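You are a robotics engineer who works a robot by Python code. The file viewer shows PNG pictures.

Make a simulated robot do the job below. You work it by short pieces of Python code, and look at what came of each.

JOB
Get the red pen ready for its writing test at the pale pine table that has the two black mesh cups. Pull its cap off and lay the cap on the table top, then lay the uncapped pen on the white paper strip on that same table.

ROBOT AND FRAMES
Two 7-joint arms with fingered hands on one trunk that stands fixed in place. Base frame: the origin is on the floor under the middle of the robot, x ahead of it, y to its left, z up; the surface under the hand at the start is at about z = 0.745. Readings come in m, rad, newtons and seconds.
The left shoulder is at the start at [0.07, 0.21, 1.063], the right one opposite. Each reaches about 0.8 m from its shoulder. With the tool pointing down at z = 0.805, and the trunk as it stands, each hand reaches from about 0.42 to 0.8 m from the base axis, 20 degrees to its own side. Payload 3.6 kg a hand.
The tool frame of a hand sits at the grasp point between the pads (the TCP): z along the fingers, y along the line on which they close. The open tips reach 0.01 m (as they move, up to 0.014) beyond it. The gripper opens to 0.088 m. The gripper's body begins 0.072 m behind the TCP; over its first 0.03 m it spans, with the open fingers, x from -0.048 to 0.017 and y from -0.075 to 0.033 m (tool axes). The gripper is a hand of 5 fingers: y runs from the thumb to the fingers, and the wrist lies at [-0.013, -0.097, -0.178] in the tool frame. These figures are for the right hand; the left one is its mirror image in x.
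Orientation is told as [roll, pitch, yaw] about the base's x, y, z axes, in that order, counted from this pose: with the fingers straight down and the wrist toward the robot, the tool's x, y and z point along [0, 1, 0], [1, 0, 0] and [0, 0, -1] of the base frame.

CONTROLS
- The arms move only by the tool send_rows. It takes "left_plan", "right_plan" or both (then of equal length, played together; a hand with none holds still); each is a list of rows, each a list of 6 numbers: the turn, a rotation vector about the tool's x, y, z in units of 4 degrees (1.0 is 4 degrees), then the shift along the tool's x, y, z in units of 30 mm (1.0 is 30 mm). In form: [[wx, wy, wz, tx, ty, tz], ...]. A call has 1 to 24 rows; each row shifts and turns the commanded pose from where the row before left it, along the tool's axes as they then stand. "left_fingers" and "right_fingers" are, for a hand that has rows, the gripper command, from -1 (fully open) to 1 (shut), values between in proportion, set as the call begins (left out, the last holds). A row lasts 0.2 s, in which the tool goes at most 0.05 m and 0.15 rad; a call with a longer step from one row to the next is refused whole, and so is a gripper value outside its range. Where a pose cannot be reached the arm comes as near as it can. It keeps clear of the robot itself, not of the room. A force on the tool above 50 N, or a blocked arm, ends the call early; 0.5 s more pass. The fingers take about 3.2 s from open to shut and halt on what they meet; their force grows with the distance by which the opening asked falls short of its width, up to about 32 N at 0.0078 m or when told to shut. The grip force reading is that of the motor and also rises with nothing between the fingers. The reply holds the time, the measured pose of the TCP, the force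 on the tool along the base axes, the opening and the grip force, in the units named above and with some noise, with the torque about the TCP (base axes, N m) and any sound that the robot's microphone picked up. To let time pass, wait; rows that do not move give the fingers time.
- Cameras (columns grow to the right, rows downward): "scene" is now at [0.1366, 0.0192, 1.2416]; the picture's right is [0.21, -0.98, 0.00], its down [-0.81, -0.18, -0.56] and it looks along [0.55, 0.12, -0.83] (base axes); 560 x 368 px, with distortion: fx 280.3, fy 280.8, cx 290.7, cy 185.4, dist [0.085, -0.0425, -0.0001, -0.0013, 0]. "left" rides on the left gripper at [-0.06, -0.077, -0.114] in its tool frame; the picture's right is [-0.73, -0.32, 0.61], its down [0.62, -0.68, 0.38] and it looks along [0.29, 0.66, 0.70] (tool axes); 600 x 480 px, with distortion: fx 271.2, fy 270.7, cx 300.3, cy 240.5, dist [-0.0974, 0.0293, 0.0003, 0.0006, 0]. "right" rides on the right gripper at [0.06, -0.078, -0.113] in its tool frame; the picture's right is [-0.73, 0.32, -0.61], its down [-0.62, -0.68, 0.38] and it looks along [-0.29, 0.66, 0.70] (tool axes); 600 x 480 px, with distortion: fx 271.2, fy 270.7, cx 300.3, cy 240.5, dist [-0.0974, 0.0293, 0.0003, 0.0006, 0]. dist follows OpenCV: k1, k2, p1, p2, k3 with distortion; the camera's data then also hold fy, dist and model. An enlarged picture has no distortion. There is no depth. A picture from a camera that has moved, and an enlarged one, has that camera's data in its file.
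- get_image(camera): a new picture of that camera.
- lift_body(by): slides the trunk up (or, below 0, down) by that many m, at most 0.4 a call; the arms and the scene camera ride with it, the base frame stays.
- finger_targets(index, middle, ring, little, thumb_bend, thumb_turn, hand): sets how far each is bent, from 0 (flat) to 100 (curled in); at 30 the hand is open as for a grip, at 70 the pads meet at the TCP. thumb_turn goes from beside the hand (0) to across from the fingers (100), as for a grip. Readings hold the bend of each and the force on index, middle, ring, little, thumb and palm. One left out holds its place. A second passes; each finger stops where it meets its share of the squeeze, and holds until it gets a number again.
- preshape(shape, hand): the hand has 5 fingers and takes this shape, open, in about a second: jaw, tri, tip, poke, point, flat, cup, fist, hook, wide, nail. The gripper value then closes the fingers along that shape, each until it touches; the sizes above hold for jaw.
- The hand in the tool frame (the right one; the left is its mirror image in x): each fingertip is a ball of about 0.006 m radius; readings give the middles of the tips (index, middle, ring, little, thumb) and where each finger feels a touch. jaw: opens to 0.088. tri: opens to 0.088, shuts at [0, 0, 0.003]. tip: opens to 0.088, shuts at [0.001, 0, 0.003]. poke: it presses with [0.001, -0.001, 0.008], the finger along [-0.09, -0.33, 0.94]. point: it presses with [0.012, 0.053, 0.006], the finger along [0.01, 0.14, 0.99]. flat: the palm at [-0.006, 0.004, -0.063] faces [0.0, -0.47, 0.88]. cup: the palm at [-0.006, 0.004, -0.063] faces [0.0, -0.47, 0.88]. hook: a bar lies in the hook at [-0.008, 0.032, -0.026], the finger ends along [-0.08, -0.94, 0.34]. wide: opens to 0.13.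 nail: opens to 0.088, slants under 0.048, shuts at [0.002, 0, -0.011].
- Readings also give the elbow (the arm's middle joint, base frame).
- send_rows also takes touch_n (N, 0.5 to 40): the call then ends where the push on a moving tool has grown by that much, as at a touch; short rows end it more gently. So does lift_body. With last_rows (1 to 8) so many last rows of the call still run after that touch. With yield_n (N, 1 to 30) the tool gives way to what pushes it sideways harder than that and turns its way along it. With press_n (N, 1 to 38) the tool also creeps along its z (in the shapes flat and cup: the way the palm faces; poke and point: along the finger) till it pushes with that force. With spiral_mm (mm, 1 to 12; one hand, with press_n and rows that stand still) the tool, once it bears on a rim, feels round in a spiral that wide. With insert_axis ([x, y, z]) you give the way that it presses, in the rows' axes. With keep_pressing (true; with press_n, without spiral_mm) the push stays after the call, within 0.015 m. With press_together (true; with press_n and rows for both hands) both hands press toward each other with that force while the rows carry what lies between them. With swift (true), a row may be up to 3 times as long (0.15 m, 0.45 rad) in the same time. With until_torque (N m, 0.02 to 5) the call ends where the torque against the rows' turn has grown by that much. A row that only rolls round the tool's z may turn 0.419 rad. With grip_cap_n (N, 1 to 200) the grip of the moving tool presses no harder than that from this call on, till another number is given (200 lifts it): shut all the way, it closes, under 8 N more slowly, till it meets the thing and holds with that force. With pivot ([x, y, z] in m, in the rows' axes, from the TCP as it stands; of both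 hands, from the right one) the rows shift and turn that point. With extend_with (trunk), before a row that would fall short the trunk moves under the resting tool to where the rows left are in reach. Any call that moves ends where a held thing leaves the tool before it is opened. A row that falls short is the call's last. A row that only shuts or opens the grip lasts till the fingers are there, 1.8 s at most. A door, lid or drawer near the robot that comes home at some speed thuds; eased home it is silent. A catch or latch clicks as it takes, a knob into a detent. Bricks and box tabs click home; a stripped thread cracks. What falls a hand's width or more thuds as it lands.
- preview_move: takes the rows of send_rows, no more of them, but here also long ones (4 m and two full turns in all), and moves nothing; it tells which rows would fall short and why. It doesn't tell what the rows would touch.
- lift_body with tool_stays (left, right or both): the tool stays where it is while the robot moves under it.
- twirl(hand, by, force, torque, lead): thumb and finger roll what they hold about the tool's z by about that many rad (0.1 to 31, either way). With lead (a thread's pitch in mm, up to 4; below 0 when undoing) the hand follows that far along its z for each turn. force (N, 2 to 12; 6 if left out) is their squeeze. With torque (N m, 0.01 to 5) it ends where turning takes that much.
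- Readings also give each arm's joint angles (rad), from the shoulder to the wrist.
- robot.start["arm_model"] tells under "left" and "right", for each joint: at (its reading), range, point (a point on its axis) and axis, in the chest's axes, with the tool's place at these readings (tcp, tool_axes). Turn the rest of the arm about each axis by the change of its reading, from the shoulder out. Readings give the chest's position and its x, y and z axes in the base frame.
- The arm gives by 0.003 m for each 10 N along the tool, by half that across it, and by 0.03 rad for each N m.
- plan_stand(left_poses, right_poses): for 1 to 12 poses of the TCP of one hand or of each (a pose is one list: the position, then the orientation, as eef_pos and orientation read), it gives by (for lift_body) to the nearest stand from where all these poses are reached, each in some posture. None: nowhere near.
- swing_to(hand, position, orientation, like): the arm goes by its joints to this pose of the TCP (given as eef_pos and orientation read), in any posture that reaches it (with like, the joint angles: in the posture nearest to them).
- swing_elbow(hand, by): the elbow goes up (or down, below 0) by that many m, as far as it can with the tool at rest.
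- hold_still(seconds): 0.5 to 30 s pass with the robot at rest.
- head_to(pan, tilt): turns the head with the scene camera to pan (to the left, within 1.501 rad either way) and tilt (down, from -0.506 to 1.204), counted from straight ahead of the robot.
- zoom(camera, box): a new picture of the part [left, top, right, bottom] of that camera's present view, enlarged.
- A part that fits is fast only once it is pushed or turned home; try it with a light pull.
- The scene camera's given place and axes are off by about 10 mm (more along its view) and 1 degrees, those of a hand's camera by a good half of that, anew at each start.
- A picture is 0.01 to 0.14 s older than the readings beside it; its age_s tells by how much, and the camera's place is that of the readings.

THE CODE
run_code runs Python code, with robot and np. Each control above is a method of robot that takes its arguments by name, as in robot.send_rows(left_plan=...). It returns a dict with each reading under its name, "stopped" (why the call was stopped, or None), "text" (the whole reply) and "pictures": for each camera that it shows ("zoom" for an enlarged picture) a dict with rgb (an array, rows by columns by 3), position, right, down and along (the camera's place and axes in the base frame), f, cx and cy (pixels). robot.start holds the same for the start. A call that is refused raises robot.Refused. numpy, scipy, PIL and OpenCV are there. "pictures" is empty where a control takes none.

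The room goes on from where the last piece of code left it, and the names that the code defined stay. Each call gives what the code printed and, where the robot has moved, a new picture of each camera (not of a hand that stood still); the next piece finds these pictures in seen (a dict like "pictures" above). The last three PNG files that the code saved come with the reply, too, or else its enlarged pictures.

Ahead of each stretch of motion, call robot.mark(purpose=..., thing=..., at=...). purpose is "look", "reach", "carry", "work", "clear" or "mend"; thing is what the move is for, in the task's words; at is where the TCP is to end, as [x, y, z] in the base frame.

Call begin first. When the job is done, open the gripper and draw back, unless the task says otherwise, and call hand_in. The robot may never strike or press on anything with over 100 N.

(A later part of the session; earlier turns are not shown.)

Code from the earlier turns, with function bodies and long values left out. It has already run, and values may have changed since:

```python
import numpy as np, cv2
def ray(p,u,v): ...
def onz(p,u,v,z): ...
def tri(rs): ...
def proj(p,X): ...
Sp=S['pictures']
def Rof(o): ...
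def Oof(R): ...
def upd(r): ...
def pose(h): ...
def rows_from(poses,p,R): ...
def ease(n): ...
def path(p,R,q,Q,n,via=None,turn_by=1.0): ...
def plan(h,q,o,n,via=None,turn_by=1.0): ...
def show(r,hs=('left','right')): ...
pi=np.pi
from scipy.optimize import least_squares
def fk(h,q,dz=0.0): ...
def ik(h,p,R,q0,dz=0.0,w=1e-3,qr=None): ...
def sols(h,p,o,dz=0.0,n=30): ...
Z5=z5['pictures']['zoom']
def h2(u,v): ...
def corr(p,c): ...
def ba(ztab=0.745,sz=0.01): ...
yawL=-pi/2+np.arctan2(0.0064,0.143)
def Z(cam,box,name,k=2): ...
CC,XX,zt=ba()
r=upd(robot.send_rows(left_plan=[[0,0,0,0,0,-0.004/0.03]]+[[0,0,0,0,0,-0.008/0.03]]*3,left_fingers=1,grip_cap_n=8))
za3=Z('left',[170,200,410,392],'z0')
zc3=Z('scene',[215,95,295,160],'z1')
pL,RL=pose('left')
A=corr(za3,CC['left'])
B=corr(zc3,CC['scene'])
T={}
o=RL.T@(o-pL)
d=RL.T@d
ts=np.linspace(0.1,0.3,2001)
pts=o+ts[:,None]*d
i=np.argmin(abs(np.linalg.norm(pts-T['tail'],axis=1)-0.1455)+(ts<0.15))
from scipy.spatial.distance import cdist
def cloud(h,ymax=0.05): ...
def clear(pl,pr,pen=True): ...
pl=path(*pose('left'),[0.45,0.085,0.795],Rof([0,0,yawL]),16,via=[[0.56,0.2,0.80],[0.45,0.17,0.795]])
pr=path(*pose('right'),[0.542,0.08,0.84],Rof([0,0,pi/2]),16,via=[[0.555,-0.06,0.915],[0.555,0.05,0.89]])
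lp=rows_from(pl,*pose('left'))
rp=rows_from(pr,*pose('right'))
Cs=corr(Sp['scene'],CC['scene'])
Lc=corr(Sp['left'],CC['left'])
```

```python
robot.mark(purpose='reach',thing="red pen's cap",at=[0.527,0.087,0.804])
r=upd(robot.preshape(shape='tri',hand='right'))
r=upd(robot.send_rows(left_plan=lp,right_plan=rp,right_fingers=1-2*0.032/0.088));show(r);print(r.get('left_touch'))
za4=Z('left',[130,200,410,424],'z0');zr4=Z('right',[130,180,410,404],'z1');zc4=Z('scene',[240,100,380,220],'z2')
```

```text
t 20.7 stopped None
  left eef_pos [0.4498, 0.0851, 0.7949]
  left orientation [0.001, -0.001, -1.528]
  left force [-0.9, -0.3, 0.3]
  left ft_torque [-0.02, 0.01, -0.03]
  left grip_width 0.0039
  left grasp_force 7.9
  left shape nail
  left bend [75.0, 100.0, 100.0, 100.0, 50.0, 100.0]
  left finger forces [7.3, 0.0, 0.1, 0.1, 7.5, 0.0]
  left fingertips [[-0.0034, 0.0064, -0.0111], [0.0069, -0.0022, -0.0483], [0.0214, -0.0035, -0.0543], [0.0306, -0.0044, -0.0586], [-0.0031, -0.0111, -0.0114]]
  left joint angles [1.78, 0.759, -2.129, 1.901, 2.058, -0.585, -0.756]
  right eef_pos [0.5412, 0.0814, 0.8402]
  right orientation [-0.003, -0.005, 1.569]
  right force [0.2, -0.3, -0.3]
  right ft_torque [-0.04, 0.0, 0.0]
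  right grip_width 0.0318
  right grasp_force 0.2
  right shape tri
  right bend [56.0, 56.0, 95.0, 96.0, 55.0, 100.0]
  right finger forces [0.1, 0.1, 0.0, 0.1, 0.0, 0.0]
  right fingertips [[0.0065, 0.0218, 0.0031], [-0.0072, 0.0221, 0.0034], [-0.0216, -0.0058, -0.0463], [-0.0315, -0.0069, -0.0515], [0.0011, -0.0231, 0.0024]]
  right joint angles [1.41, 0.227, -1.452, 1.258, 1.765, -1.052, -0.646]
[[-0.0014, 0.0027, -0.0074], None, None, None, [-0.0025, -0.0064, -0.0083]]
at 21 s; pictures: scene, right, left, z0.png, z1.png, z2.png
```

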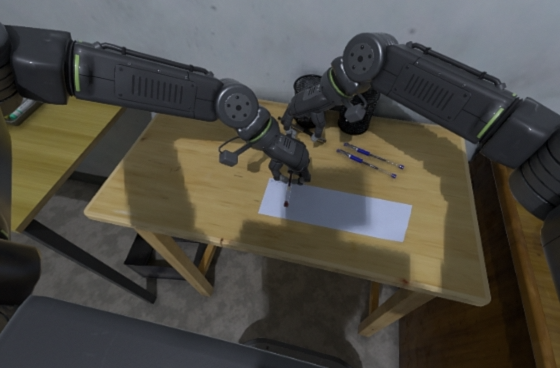

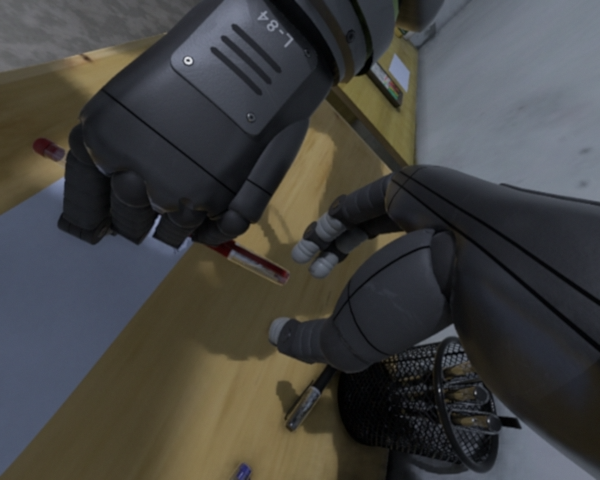

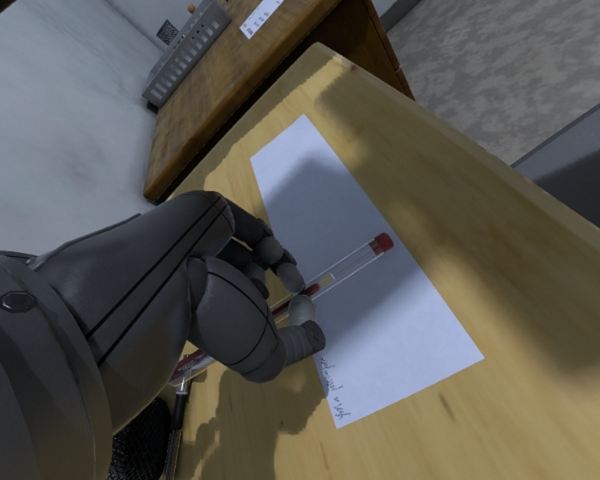

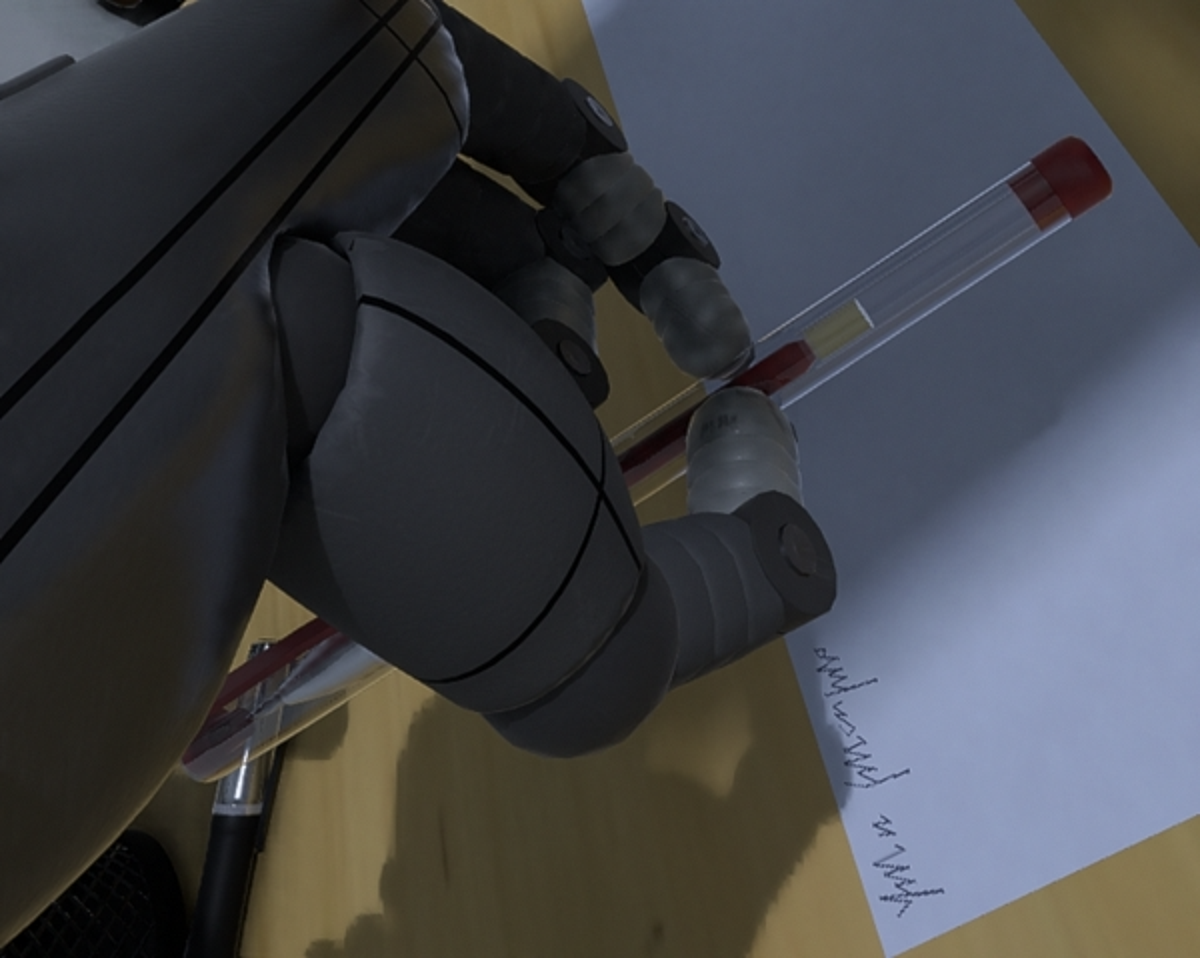

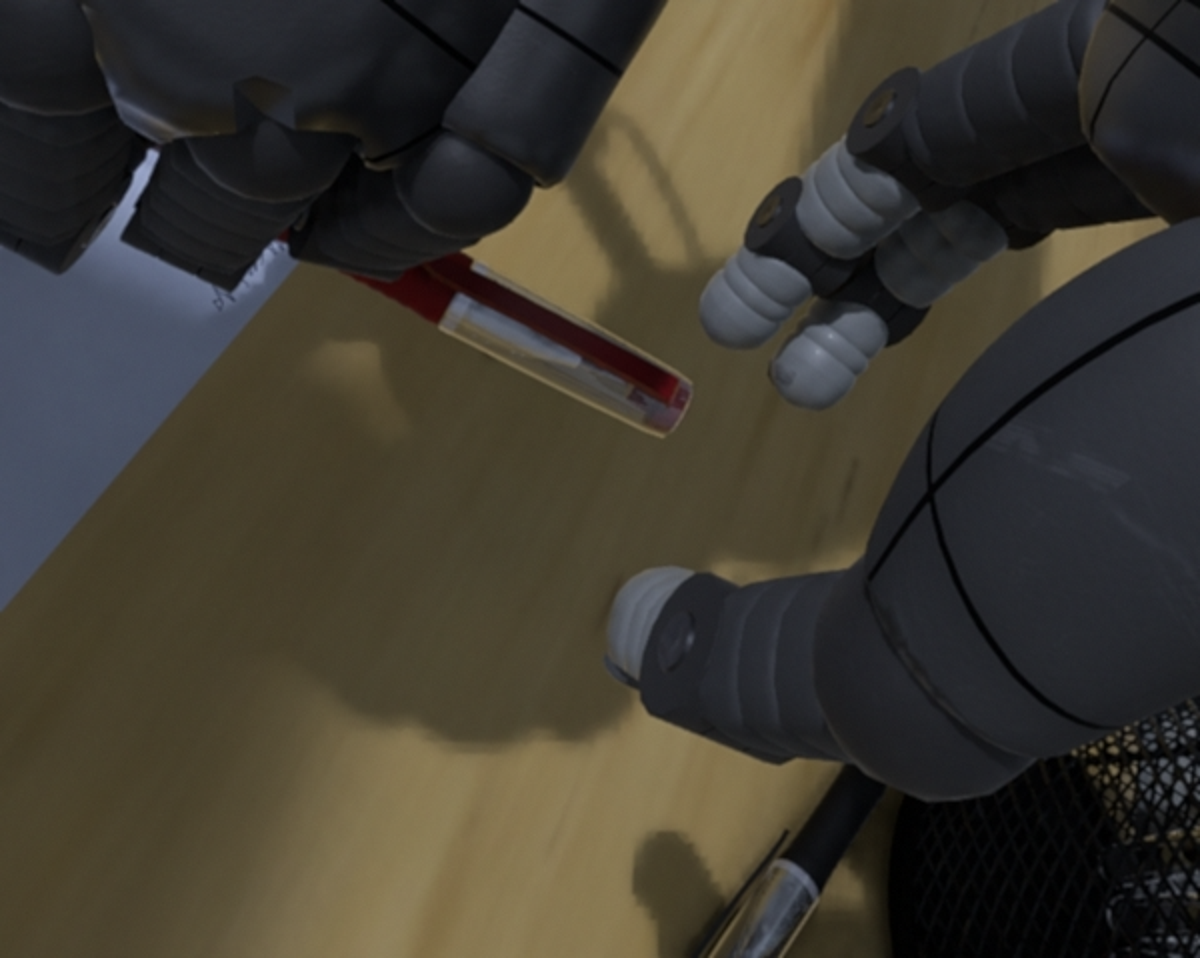

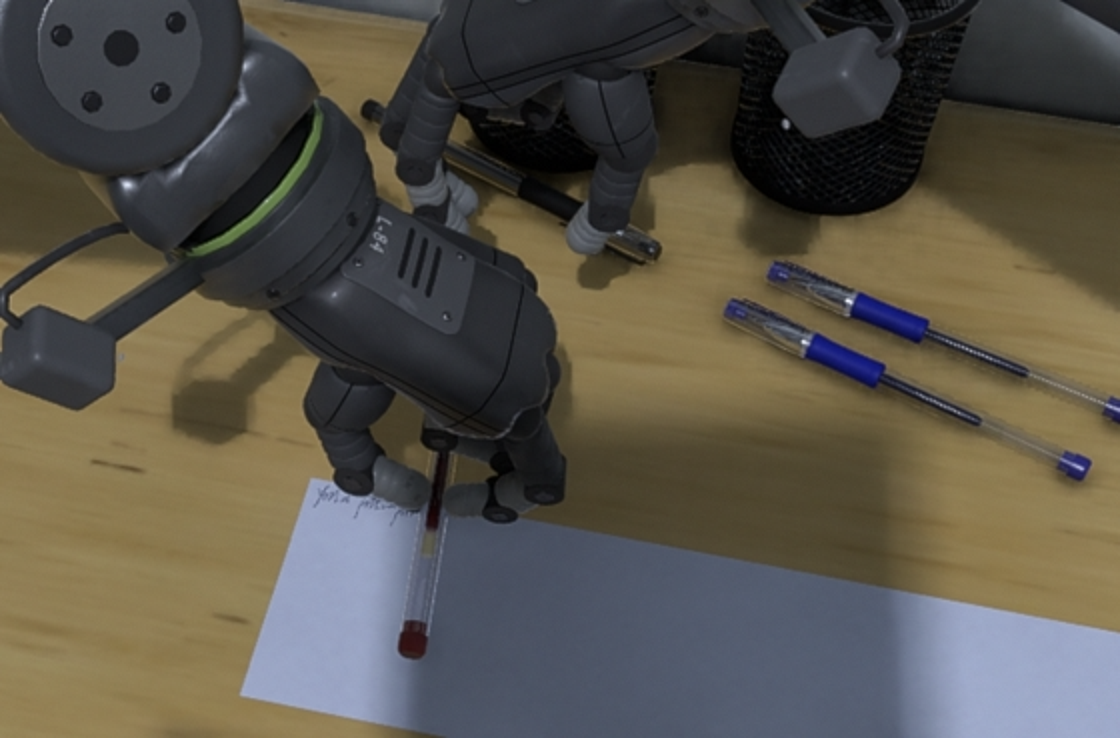

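```python
R4=seen['right'];L4=seen['left']
pL,RL=pose('left');pR,RR=pose('right')
A=corr(za4,CC['left']);B=corr(zc4,CC['scene'])
W={}
for n,a,b in [('tail',(1072,177),(412,644)),('ink',(808,351),(432,527))]:
    x,e=tri([ray(A,*h2(*a)),ray(B,*h2(*b))]);W[n]=x;print(n,x,RL.T@(x-pL),e)
ro=[(zr4,h2(733,314),pR+RR@np.array([0.006,0.022,0.003]),2),(zr4,h2(806,375),pR+RR@np.array([-0.008,0.022,0.0033]),2),(zr4,h2(660,622),pR+RR@np.array([0.0005,-0.023,0.0026]),6),
(R4,(44,147),W['tail'],2),(Sp['right'],(193,430),XX['pFR'],3),(Z5,(497,378),XX['b1t'],8),(Z5,(409,434),XX['b2t'],8),(Z5,(229,49),XX['b1c'],6),(Z5,(132,66),XX['b2c'],6),(R4,(245,468),XX['b1c'],3)]
def f(c): return np.r_[np.concatenate([(proj(corr(p,c),X)-uv)/s for p,uv,X,s in ro]),c/(.6*np.array([.007,.007,.012,.012,.012,.012]))]
s=least_squares(f,np.zeros(6));print(s.x,s.fun);CC['right']=s.x
D=corr(zr4,CC['right'])
for n,a,b in [('capend',(192,757),(678,408)),('cone tip',(283,696),(581,364))]:
    x,e=tri([ray(A,*h2(*a)),ray(D,*h2(*b))]);W[n]=x;print(n,x,RL.T@(x-pL),e)
u=W['capend']-W['tail'];print(np.linalg.norm(u));u/=np.linalg.norm(u);print(u)
x,e=tri([(W['tail'],u),ray(D,*h2(458,296))]);W['mouth']=x;print('mouth',x,e)
print('scene check thumb',proj(B,pR+RR@np.array([0.0005,-0.023,0.0026]))*2)
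zr5=Z('right',[205,225,305,305],'z1')
```

```text
tail [0.3958 0.0833 0.794 ] [-0.054  -0.0005  0.0008] [np.float64(0.0009560193245347445), np.float64(0.0009560193245346486)]
ink [0.4354 0.0864 0.8018] [-0.0143 -0.0019 -0.0069] [np.float64(0.0001739439877468533), np.float64(0.0001739439877467412)]
[-0.0007  0.0003  0.0032 -0.0198  0.017  -0.0093] [-0.2928  0.042  -2.2133 -0.9595 -1.0783 -0.9681  1.9545  0.9435  0.24   -2.2055 -0.1559 -1.1785  0.1656 -1.3389  0.2577 -0.9175  0.6565 -0.9495
  5.3082  8.7728 -0.1712  0.0721  0.4471 -2.7502  2.3611 -1.2923]
capend [0.5406 0.0953 0.8209] [ 0.0912 -0.0062 -0.0259] [np.float64(0.0006929514299511493), np.float64(0.0006929514299512263)]
cone tip [0.5247 0.0933 0.8171] [ 0.0752 -0.0049 -0.0222] [np.float64(0.0006128152841091929), np.float64(0.000612815284109268)]
0.1477660130818088
[0.98   0.0812 0.1816]
mouth [0.5047 0.0922 0.8141] [np.float64(0.00013112681154599525), np.float64(0.00013112681154597722)]
scene check thumb [579.8041 235.4378]
at 21 s; pictures: z1.png
```

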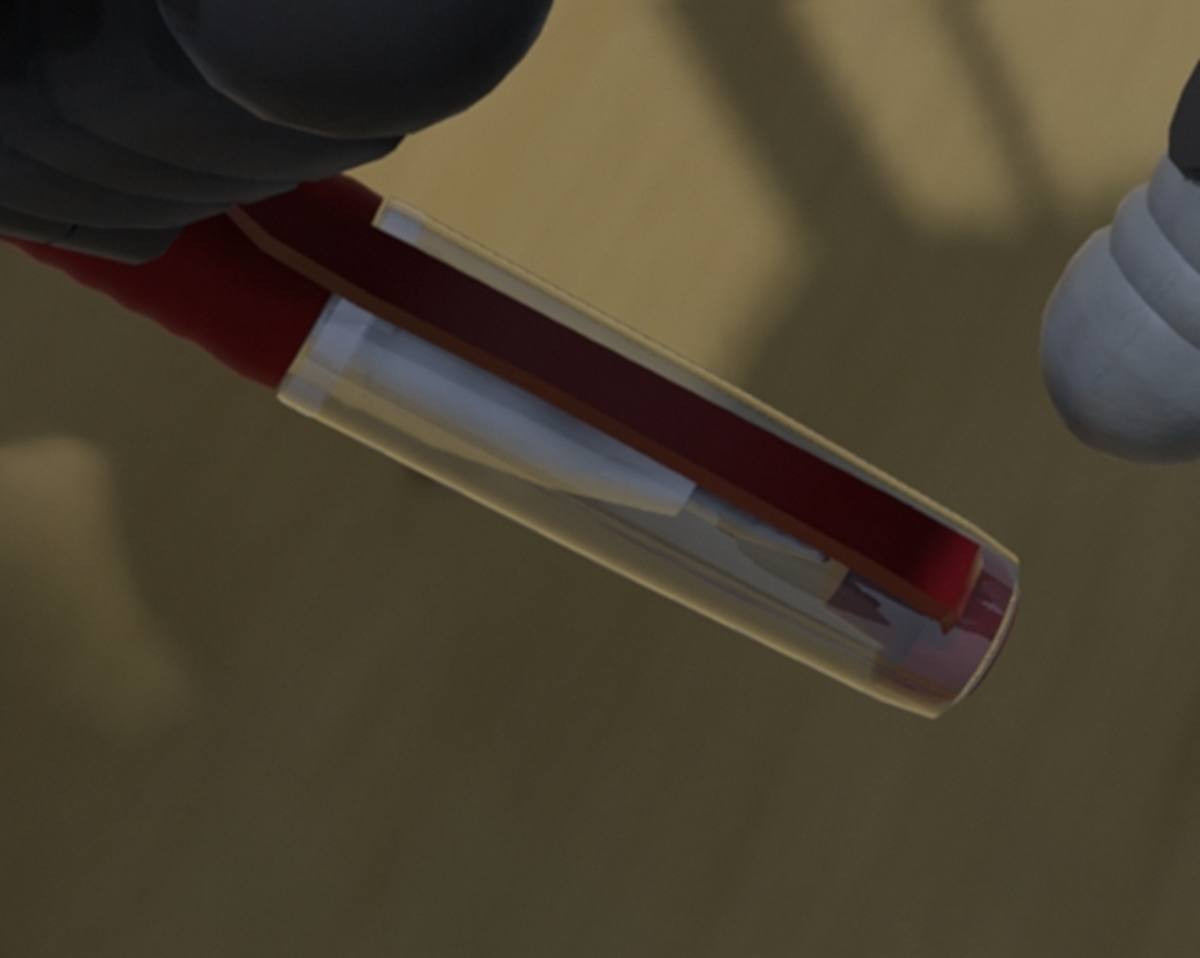

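```python
ro=ro[:-1]
s=least_squares(f,np.zeros(6));print(s.x,s.fun);CC['right']=s.x
D=corr(zr4,CC['right'])
print('b2c proj',proj(corr(R4,CC['right']),XX['b2c']))
for n,a,b in [('capend',(192,757),(678,408)),('cone tip',(283,696),(581,364))]:
    x,e=tri([ray(A,*h2(*a)),ray(D,*h2(*b))]);W[n]=x;print(n,x,RL.T@(x-pL),e)
u=W['capend']-W['tail'];print(np.linalg.norm(u));u/=np.linalg.norm(u);print(u)
x,e=tri([(W['tail'],u),ray(D,*h2(458,296))]);W['mouth']=x;print('mouth',x,e)
g=W['mouth']+u*0.0205+[0,0,0.0005];yawR=pi/2+np.arctan2(u[1],u[0]);print(g,yawR)
rp=plan('right',g,[0,0,yawR],6,via=[[g[0]+0.008,g[1],0.838]])
print(robot.preview_move(right_plan=rp)['text'])
```

```text
[ 0.0006  0.0032  0.008  -0.0028  0.0058 -0.0037] [ 0.7474  0.1555 -0.4936 -0.3191 -1.0458 -0.1393 -0.33    0.2074  0.1655  0.011   0.1736  0.2068  0.2262  0.2013  0.3047  0.2112  0.4806  0.1746
  0.131   0.7712  1.1149 -0.3854  0.8123 -0.5195]
b2c proj [242.2904 467.3924]
capend [0.5398 0.0955 0.8212] [ 0.0904 -0.0065 -0.0262] [np.float64(0.0005266048691467244), np.float64(0.0005266048691467331)]
cone tip [0.5244 0.0935 0.8174] [ 0.0749 -0.0052 -0.0225] [np.float64(0.0006530156959990226), np.float64(0.0006530156959990674)]
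0.14703922274788908
[0.9793 0.083  0.1848]
mouth [0.505  0.0924 0.8146] [np.float64(0.00010577458703708662), np.float64(0.00010577458703701606)]
[0.5251 0.0941 0.8189] 1.6553622730412125
every row is in reach
right fingertips at the last pose, as now bent (base frame): [[0.515, 0.114, 0.816], [0.529, 0.115, 0.816], [0.546, 0.089, 0.865], [0.556, 0.089, 0.871], [0.526, 0.07, 0.817]]
at 21 s; pictures: scene
```

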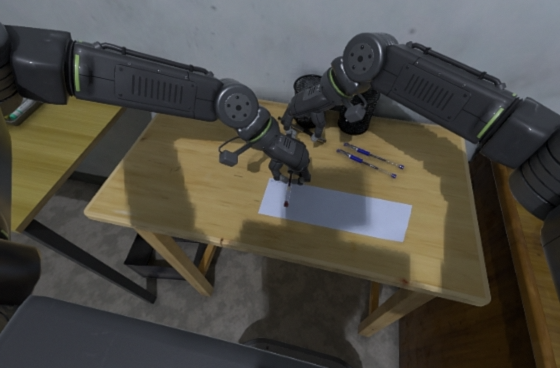

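```python
robot.mark(purpose='reach',thing="red pen's cap",at=[float(a) for a in g])
r=upd(robot.send_rows(right_plan=rp,right_fingers=1-2*0.024/0.088,touch_n=4));show(r);print(r.get('left_touch'),r.get('right_touch'))
za4=Z('left',[130,200,410,424],'z0');zr4=Z('right',[200,210,400,370],'z1');zc4=Z('scene',[250,110,350,215],'z2')
```

```text
t 22.5 stopped None
  left eef_pos [0.4499, 0.0852, 0.7949]
  left orientation [0.001, -0.001, -1.528]
  left force [-0.1, -0.1, -0.4]
  left ft_torque [0.03, -0.02, -0.03]
  left grip_width 0.0039
  left grasp_force 8.0
  left shape nail
  left bend [75.0, 100.0, 100.0, 100.0, 50.0, 100.0]
  left finger forces [7.3, 0.0, 0.0, 0.0, 7.4, 0.0]
  left fingertips [[-0.0034, 0.0064, -0.0111], [0.0069, -0.0022, -0.0483], [0.0214, -0.0035, -0.0543], [0.0306, -0.0044, -0.0586], [-0.0031, -0.0111, -0.0114]]
  left joint angles [1.78, 0.761, -2.129, 1.901, 2.058, -0.585, -0.756]
  right eef_pos [0.524, 0.0926, 0.8189]
  right orientation [0.003, 0.003, 1.66]
  right force [0.4, 0.0, 0.1]
  right ft_torque [-0.02, 0.03, -0.01]
  right grip_width 0.0233
  right grasp_force 0.1
  right shape tri
  right bend [60.0, 59.0, 95.0, 96.0, 60.0, 100.0]
  right finger forces [0.0, 0.0, 0.0, 0.0, 0.0, 0.0]
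  right fingertips [[0.0073, 0.0167, 0.0035], [-0.0068, 0.0179, 0.004], [-0.0216, -0.0058, -0.0463], [-0.0315, -0.0069, -0.0515], [-0.0005, -0.0193, 0.0038]]
  right joint angles [1.368, 0.192, -1.457, 1.246, 1.765, -1.065, -0.724]
[[-0.001, 0.0018, -0.0072], None, None, None, [-0.0018, -0.0063, -0.0083]] None
at 23 s; pictures: scene, right, z0.png, z1.png, z2.png
```

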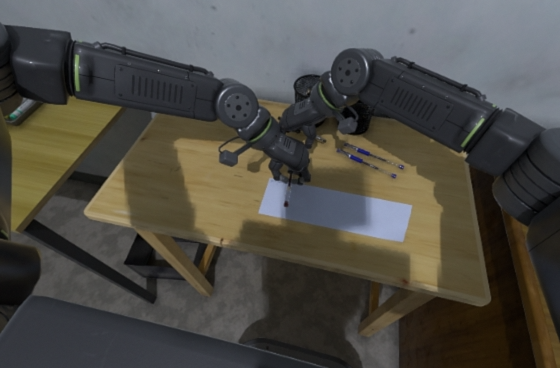

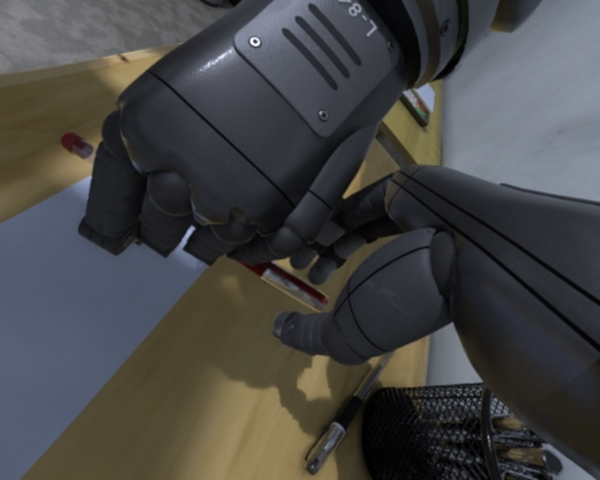

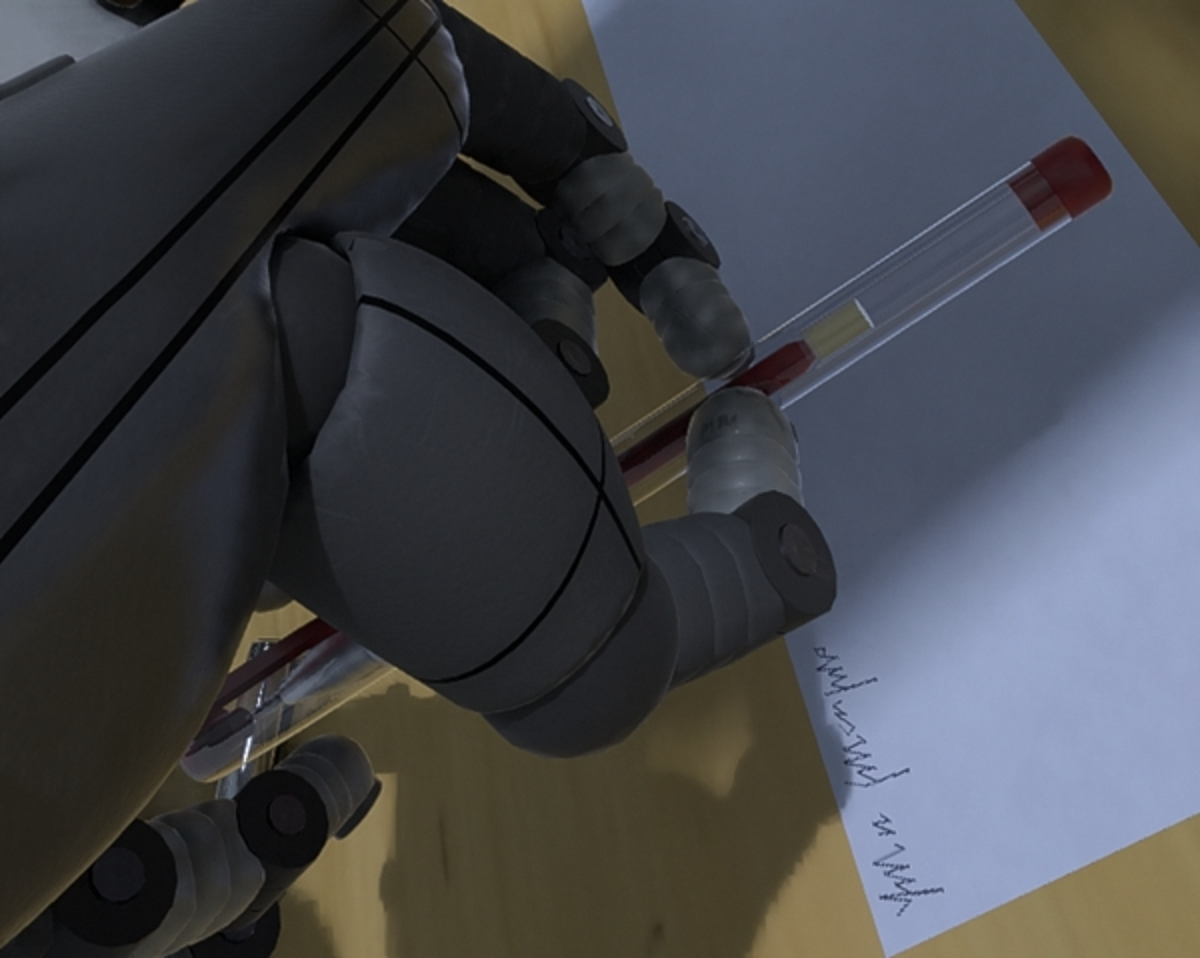

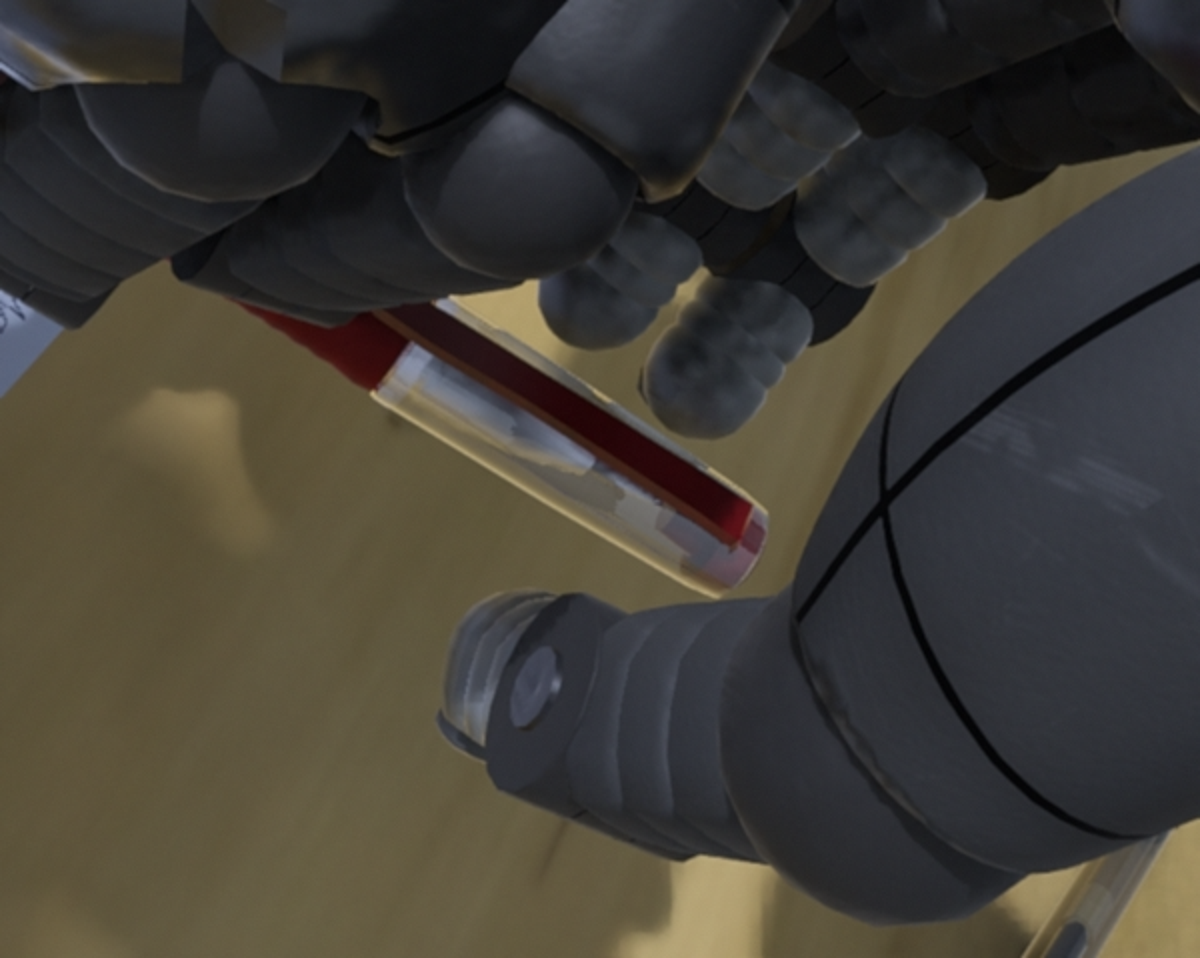

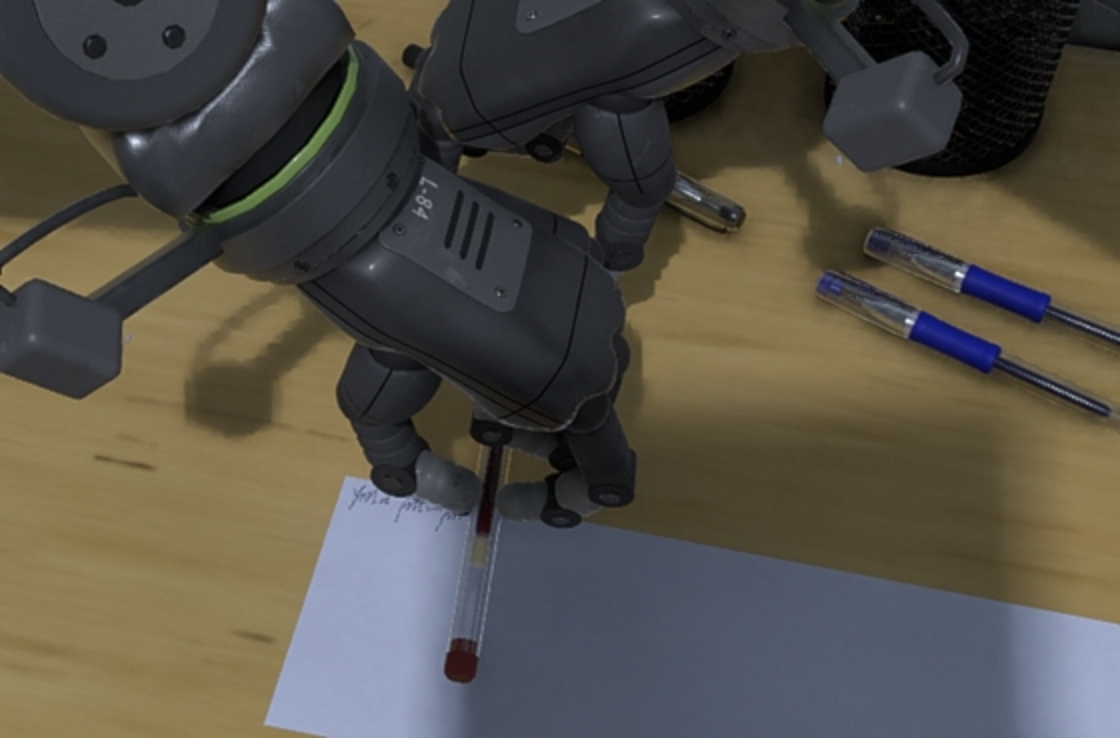

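```python
pL,RL=pose('left');pR,RR=pose('right')
A=corr(za4,CC['left']);D=corr(zr4,CC['right'])
for n,a,b in [('capend',(192,757),(742,553)),('cone tip',(283,696),(592,464)),('index',(338,772),(590,302))]:
    x,e=tri([ray(A,*h2(*a)),ray(D,*h2(*b))]);print(n,x,RR.T@(x-pR),e)
```

```text
capend [0.5403 0.0951 0.8206] [-0.0165  0.0011 -0.0018] [np.float64(0.00026158300761558505), np.float64(0.0002615830076157002)]
cone tip [0.5244 0.0934 0.8172] [-0.0005  0.0007  0.0017] [np.float64(0.0004540766370469958), np.float64(0.00045407663704690577)]
index [0.5162 0.1071 0.816 ] [0.0065 0.0152 0.0029] [np.float64(0.0013045255770178514), np.float64(0.0013045255770179765)]
at 23 s; pictures: none, as the robot has not moved
```

```python
robot.mark(purpose='reach',thing="red pen's cap",at=[0.5245,0.0946,0.818])
r=upd(robot.send_rows(right_plan=[[0,0,0,-0.0005/0.03,0.002/0.03,0.0008/0.03]]+[[0]*6]*4,right_fingers=1,grip_cap_n=14));show(r);print(r.get('left_touch'),r.get('right_touch'))
za4=Z('left',[130,200,410,424],'z0');zr4=Z('right',[200,210,400,370],'z1')
```

```text
t 24.1 stopped None
  left eef_pos [0.4498, 0.0852, 0.7949]
  left orientation [0.001, -0.001, -1.528]
  left force [-0.3, -0.8, -0.3]
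  left ft_torque [0.01, -0.03, -0.03]
  left grip_width 0.0037
  left grasp_force 7.9
  left shape nail
  left bend [75.0, 100.0, 100.0, 100.0, 50.0, 100.0]
  left finger forces [6.9, 0.0, 0.1, 0.0, 8.4, 0.1]
  left fingertips [[-0.0034, 0.0064, -0.0111], [0.0069, -0.0022, -0.0483], [0.0214, -0.0035, -0.0543], [0.0306, -0.0044, -0.0586], [-0.0039, -0.0106, -0.0108]]
  left joint angles [1.782, 0.761, -2.129, 1.902, 2.058, -0.585, -0.756]
  right eef_pos [0.5247, 0.0945, 0.8178]
  right orientation [0.003, 0.003, 1.66]
  right force [0.2, 0.5, 0.4]
  right ft_torque [-0.01, 0.02, -0.01]
  right grip_width 0.0037
  right grasp_force 6.6
  right shape tri
  right bend [71.0, 72.0, 99.0, 99.0, 68.0, 100.0]
  right finger forces [0.3, 0.1, 0.1, 0.0, 0.0, 0.0]
  right fingertips [[0.0073, 0.004, 0.0022], [-0.0084, 0.0026, 0.0008], [-0.0202, -0.0056, -0.0509], [-0.03, -0.0051, -0.0556], [0.0005, -0.0026, -0.0001]]
  right joint angles [1.367, 0.183, -1.457, 1.234, 1.765, -1.065, -0.73]
[[-0.0021, 0.0016, -0.0061], None, None, None, [-0.0027, -0.007, -0.007]] [[0.0097, 0.0072, -0.0123], None, None, None, None]
at 24 s; pictures: scene, right, z0.png, z1.png
```

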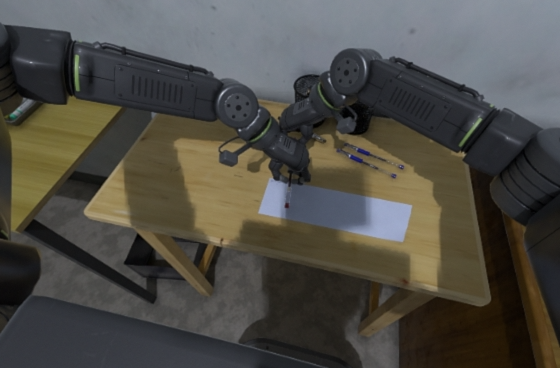

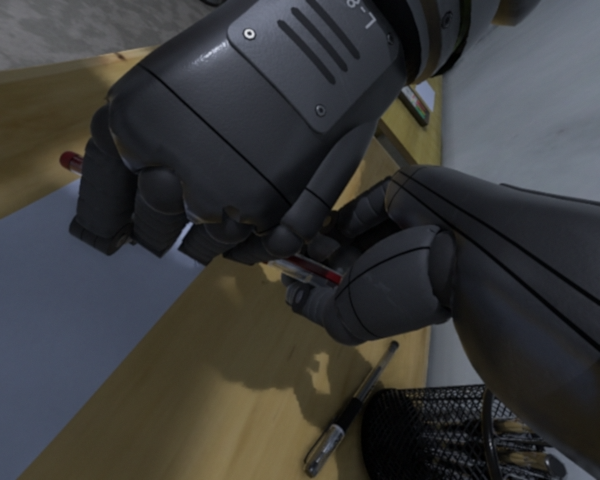

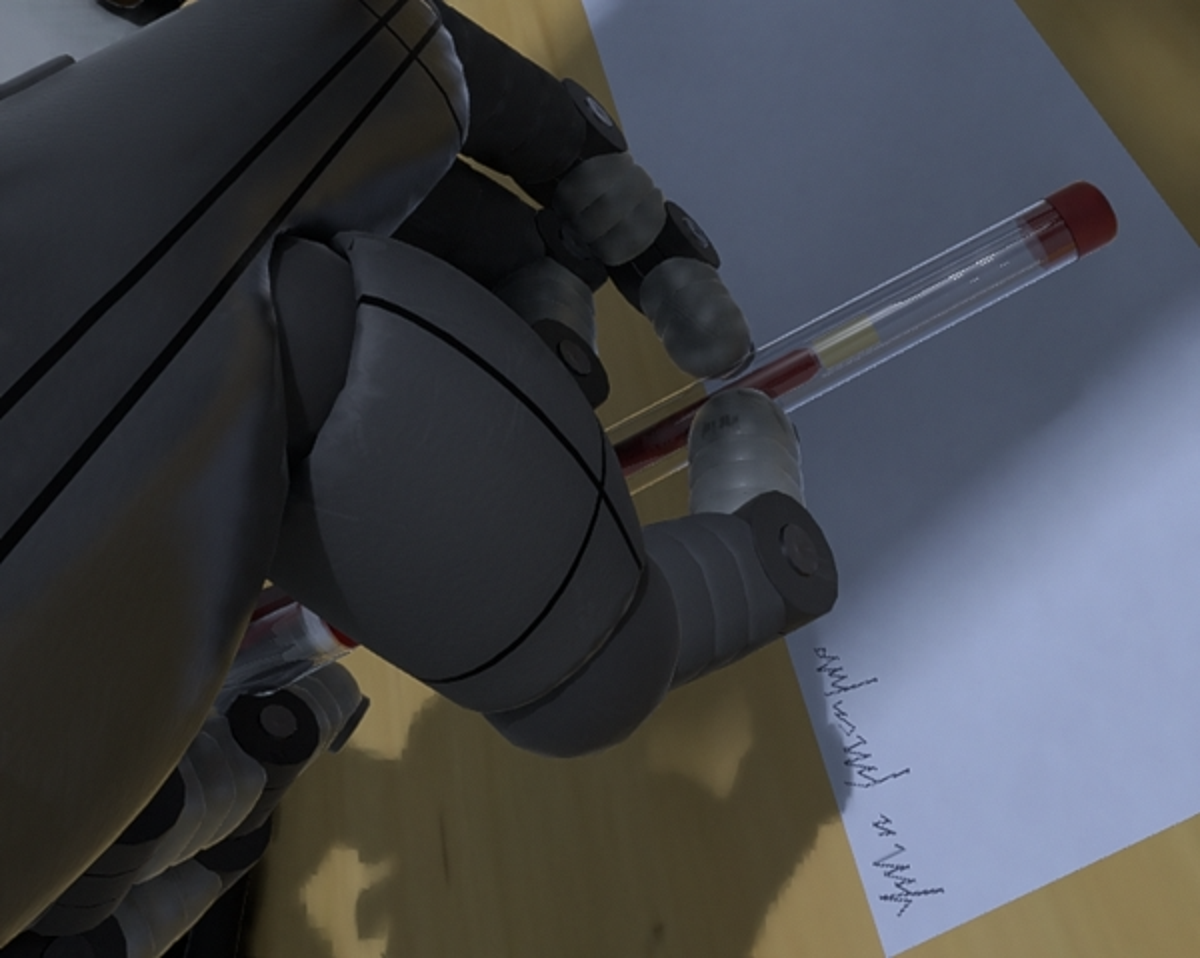

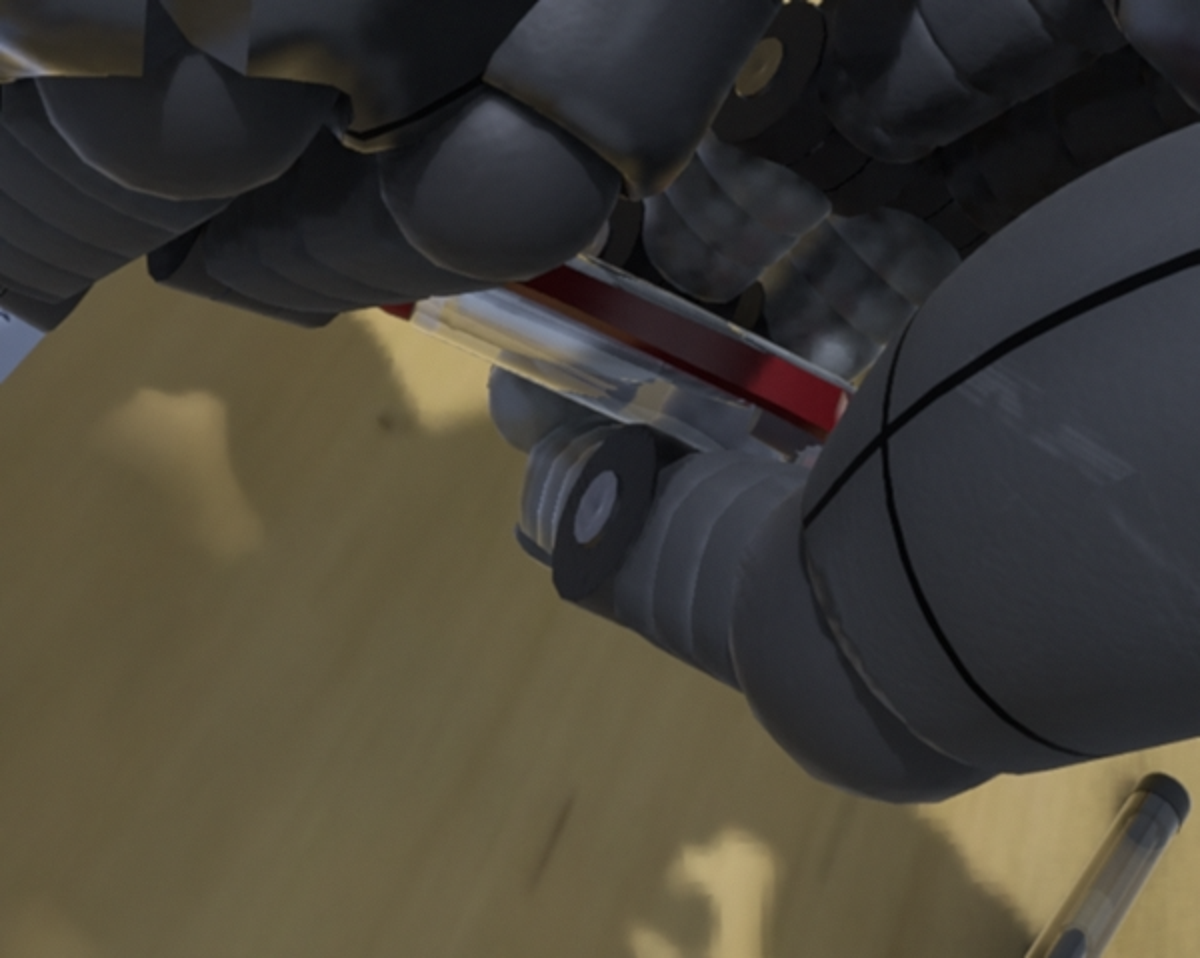

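```python
pR,RR=pose('right')
q=pR+RR@np.array([-0.022,0,0.002])
robot.mark(purpose='mend',thing="red pen's cap",at=[float(a) for a in q])
r=upd(robot.send_rows(right_plan=[[0]*6]+plan('right',q,RR,5),right_fingers=1-2*0.034/0.088));show(r);print(r.get('left_touch'),r.get('right_touch'))
za4=Z('left',[130,200,410,424],'z0');zr4=Z('right',[180,190,380,350],'z1');zc4=Z('scene',[250,110,350,215],'z2')
```

```text
t 26.6 stopped None
  left eef_pos [0.4499, 0.0852, 0.7949]
  left orientation [0.001, -0.001, -1.528]
  left force [0.3, 0.6, 0.5]
  left ft_torque [-0.01, 0.03, 0.0]
  left grip_width 0.0037
  left grasp_force 7.4
  left shape nail
  left bend [75.0, 100.0, 100.0, 100.0, 50.0, 100.0]
  left finger forces [6.5, 0.0, 0.1, 0.0, 7.7, 0.0]
  left fingertips [[-0.0034, 0.0064, -0.0111], [0.0069, -0.0022, -0.0483], [0.0214, -0.0035, -0.0543], [0.0306, -0.0044, -0.0586], [-0.0039, -0.0106, -0.0108]]
  left joint angles [1.782, 0.759, -2.129, 1.901, 2.058, -0.585, -0.756]
  right eef_pos [0.5467, 0.096, 0.8167]
  right orientation [0.003, 0.004, 1.663]
  right force [0.6, 0.1, -0.4]
  right ft_torque [0.0, -0.03, -0.02]
  right grip_width 0.0324
  right grasp_force 0.0
  right shape tri
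  right bend [54.0, 54.0, 95.0, 96.0, 55.0, 100.0]
  right finger forces [0.1, 0.0, 0.0, 0.0, 0.1, 0.1]
  right fingertips [[0.0065, 0.023, 0.0041], [-0.0069, 0.0226, 0.0037], [-0.0208, -0.0061, -0.0471], [-0.0313, -0.0066, -0.0518], [-0.0002, -0.0249, 0.0033]]
  right joint angles [1.363, 0.124, -1.431, 1.089, 1.791, -1.101, -0.822]
[[-0.0003, 0.0021, -0.0055], None, None, None, [-0.0025, -0.0067, -0.0066]] None
at 27 s; pictures: scene, right, z0.png, z1.png, z2.png
```

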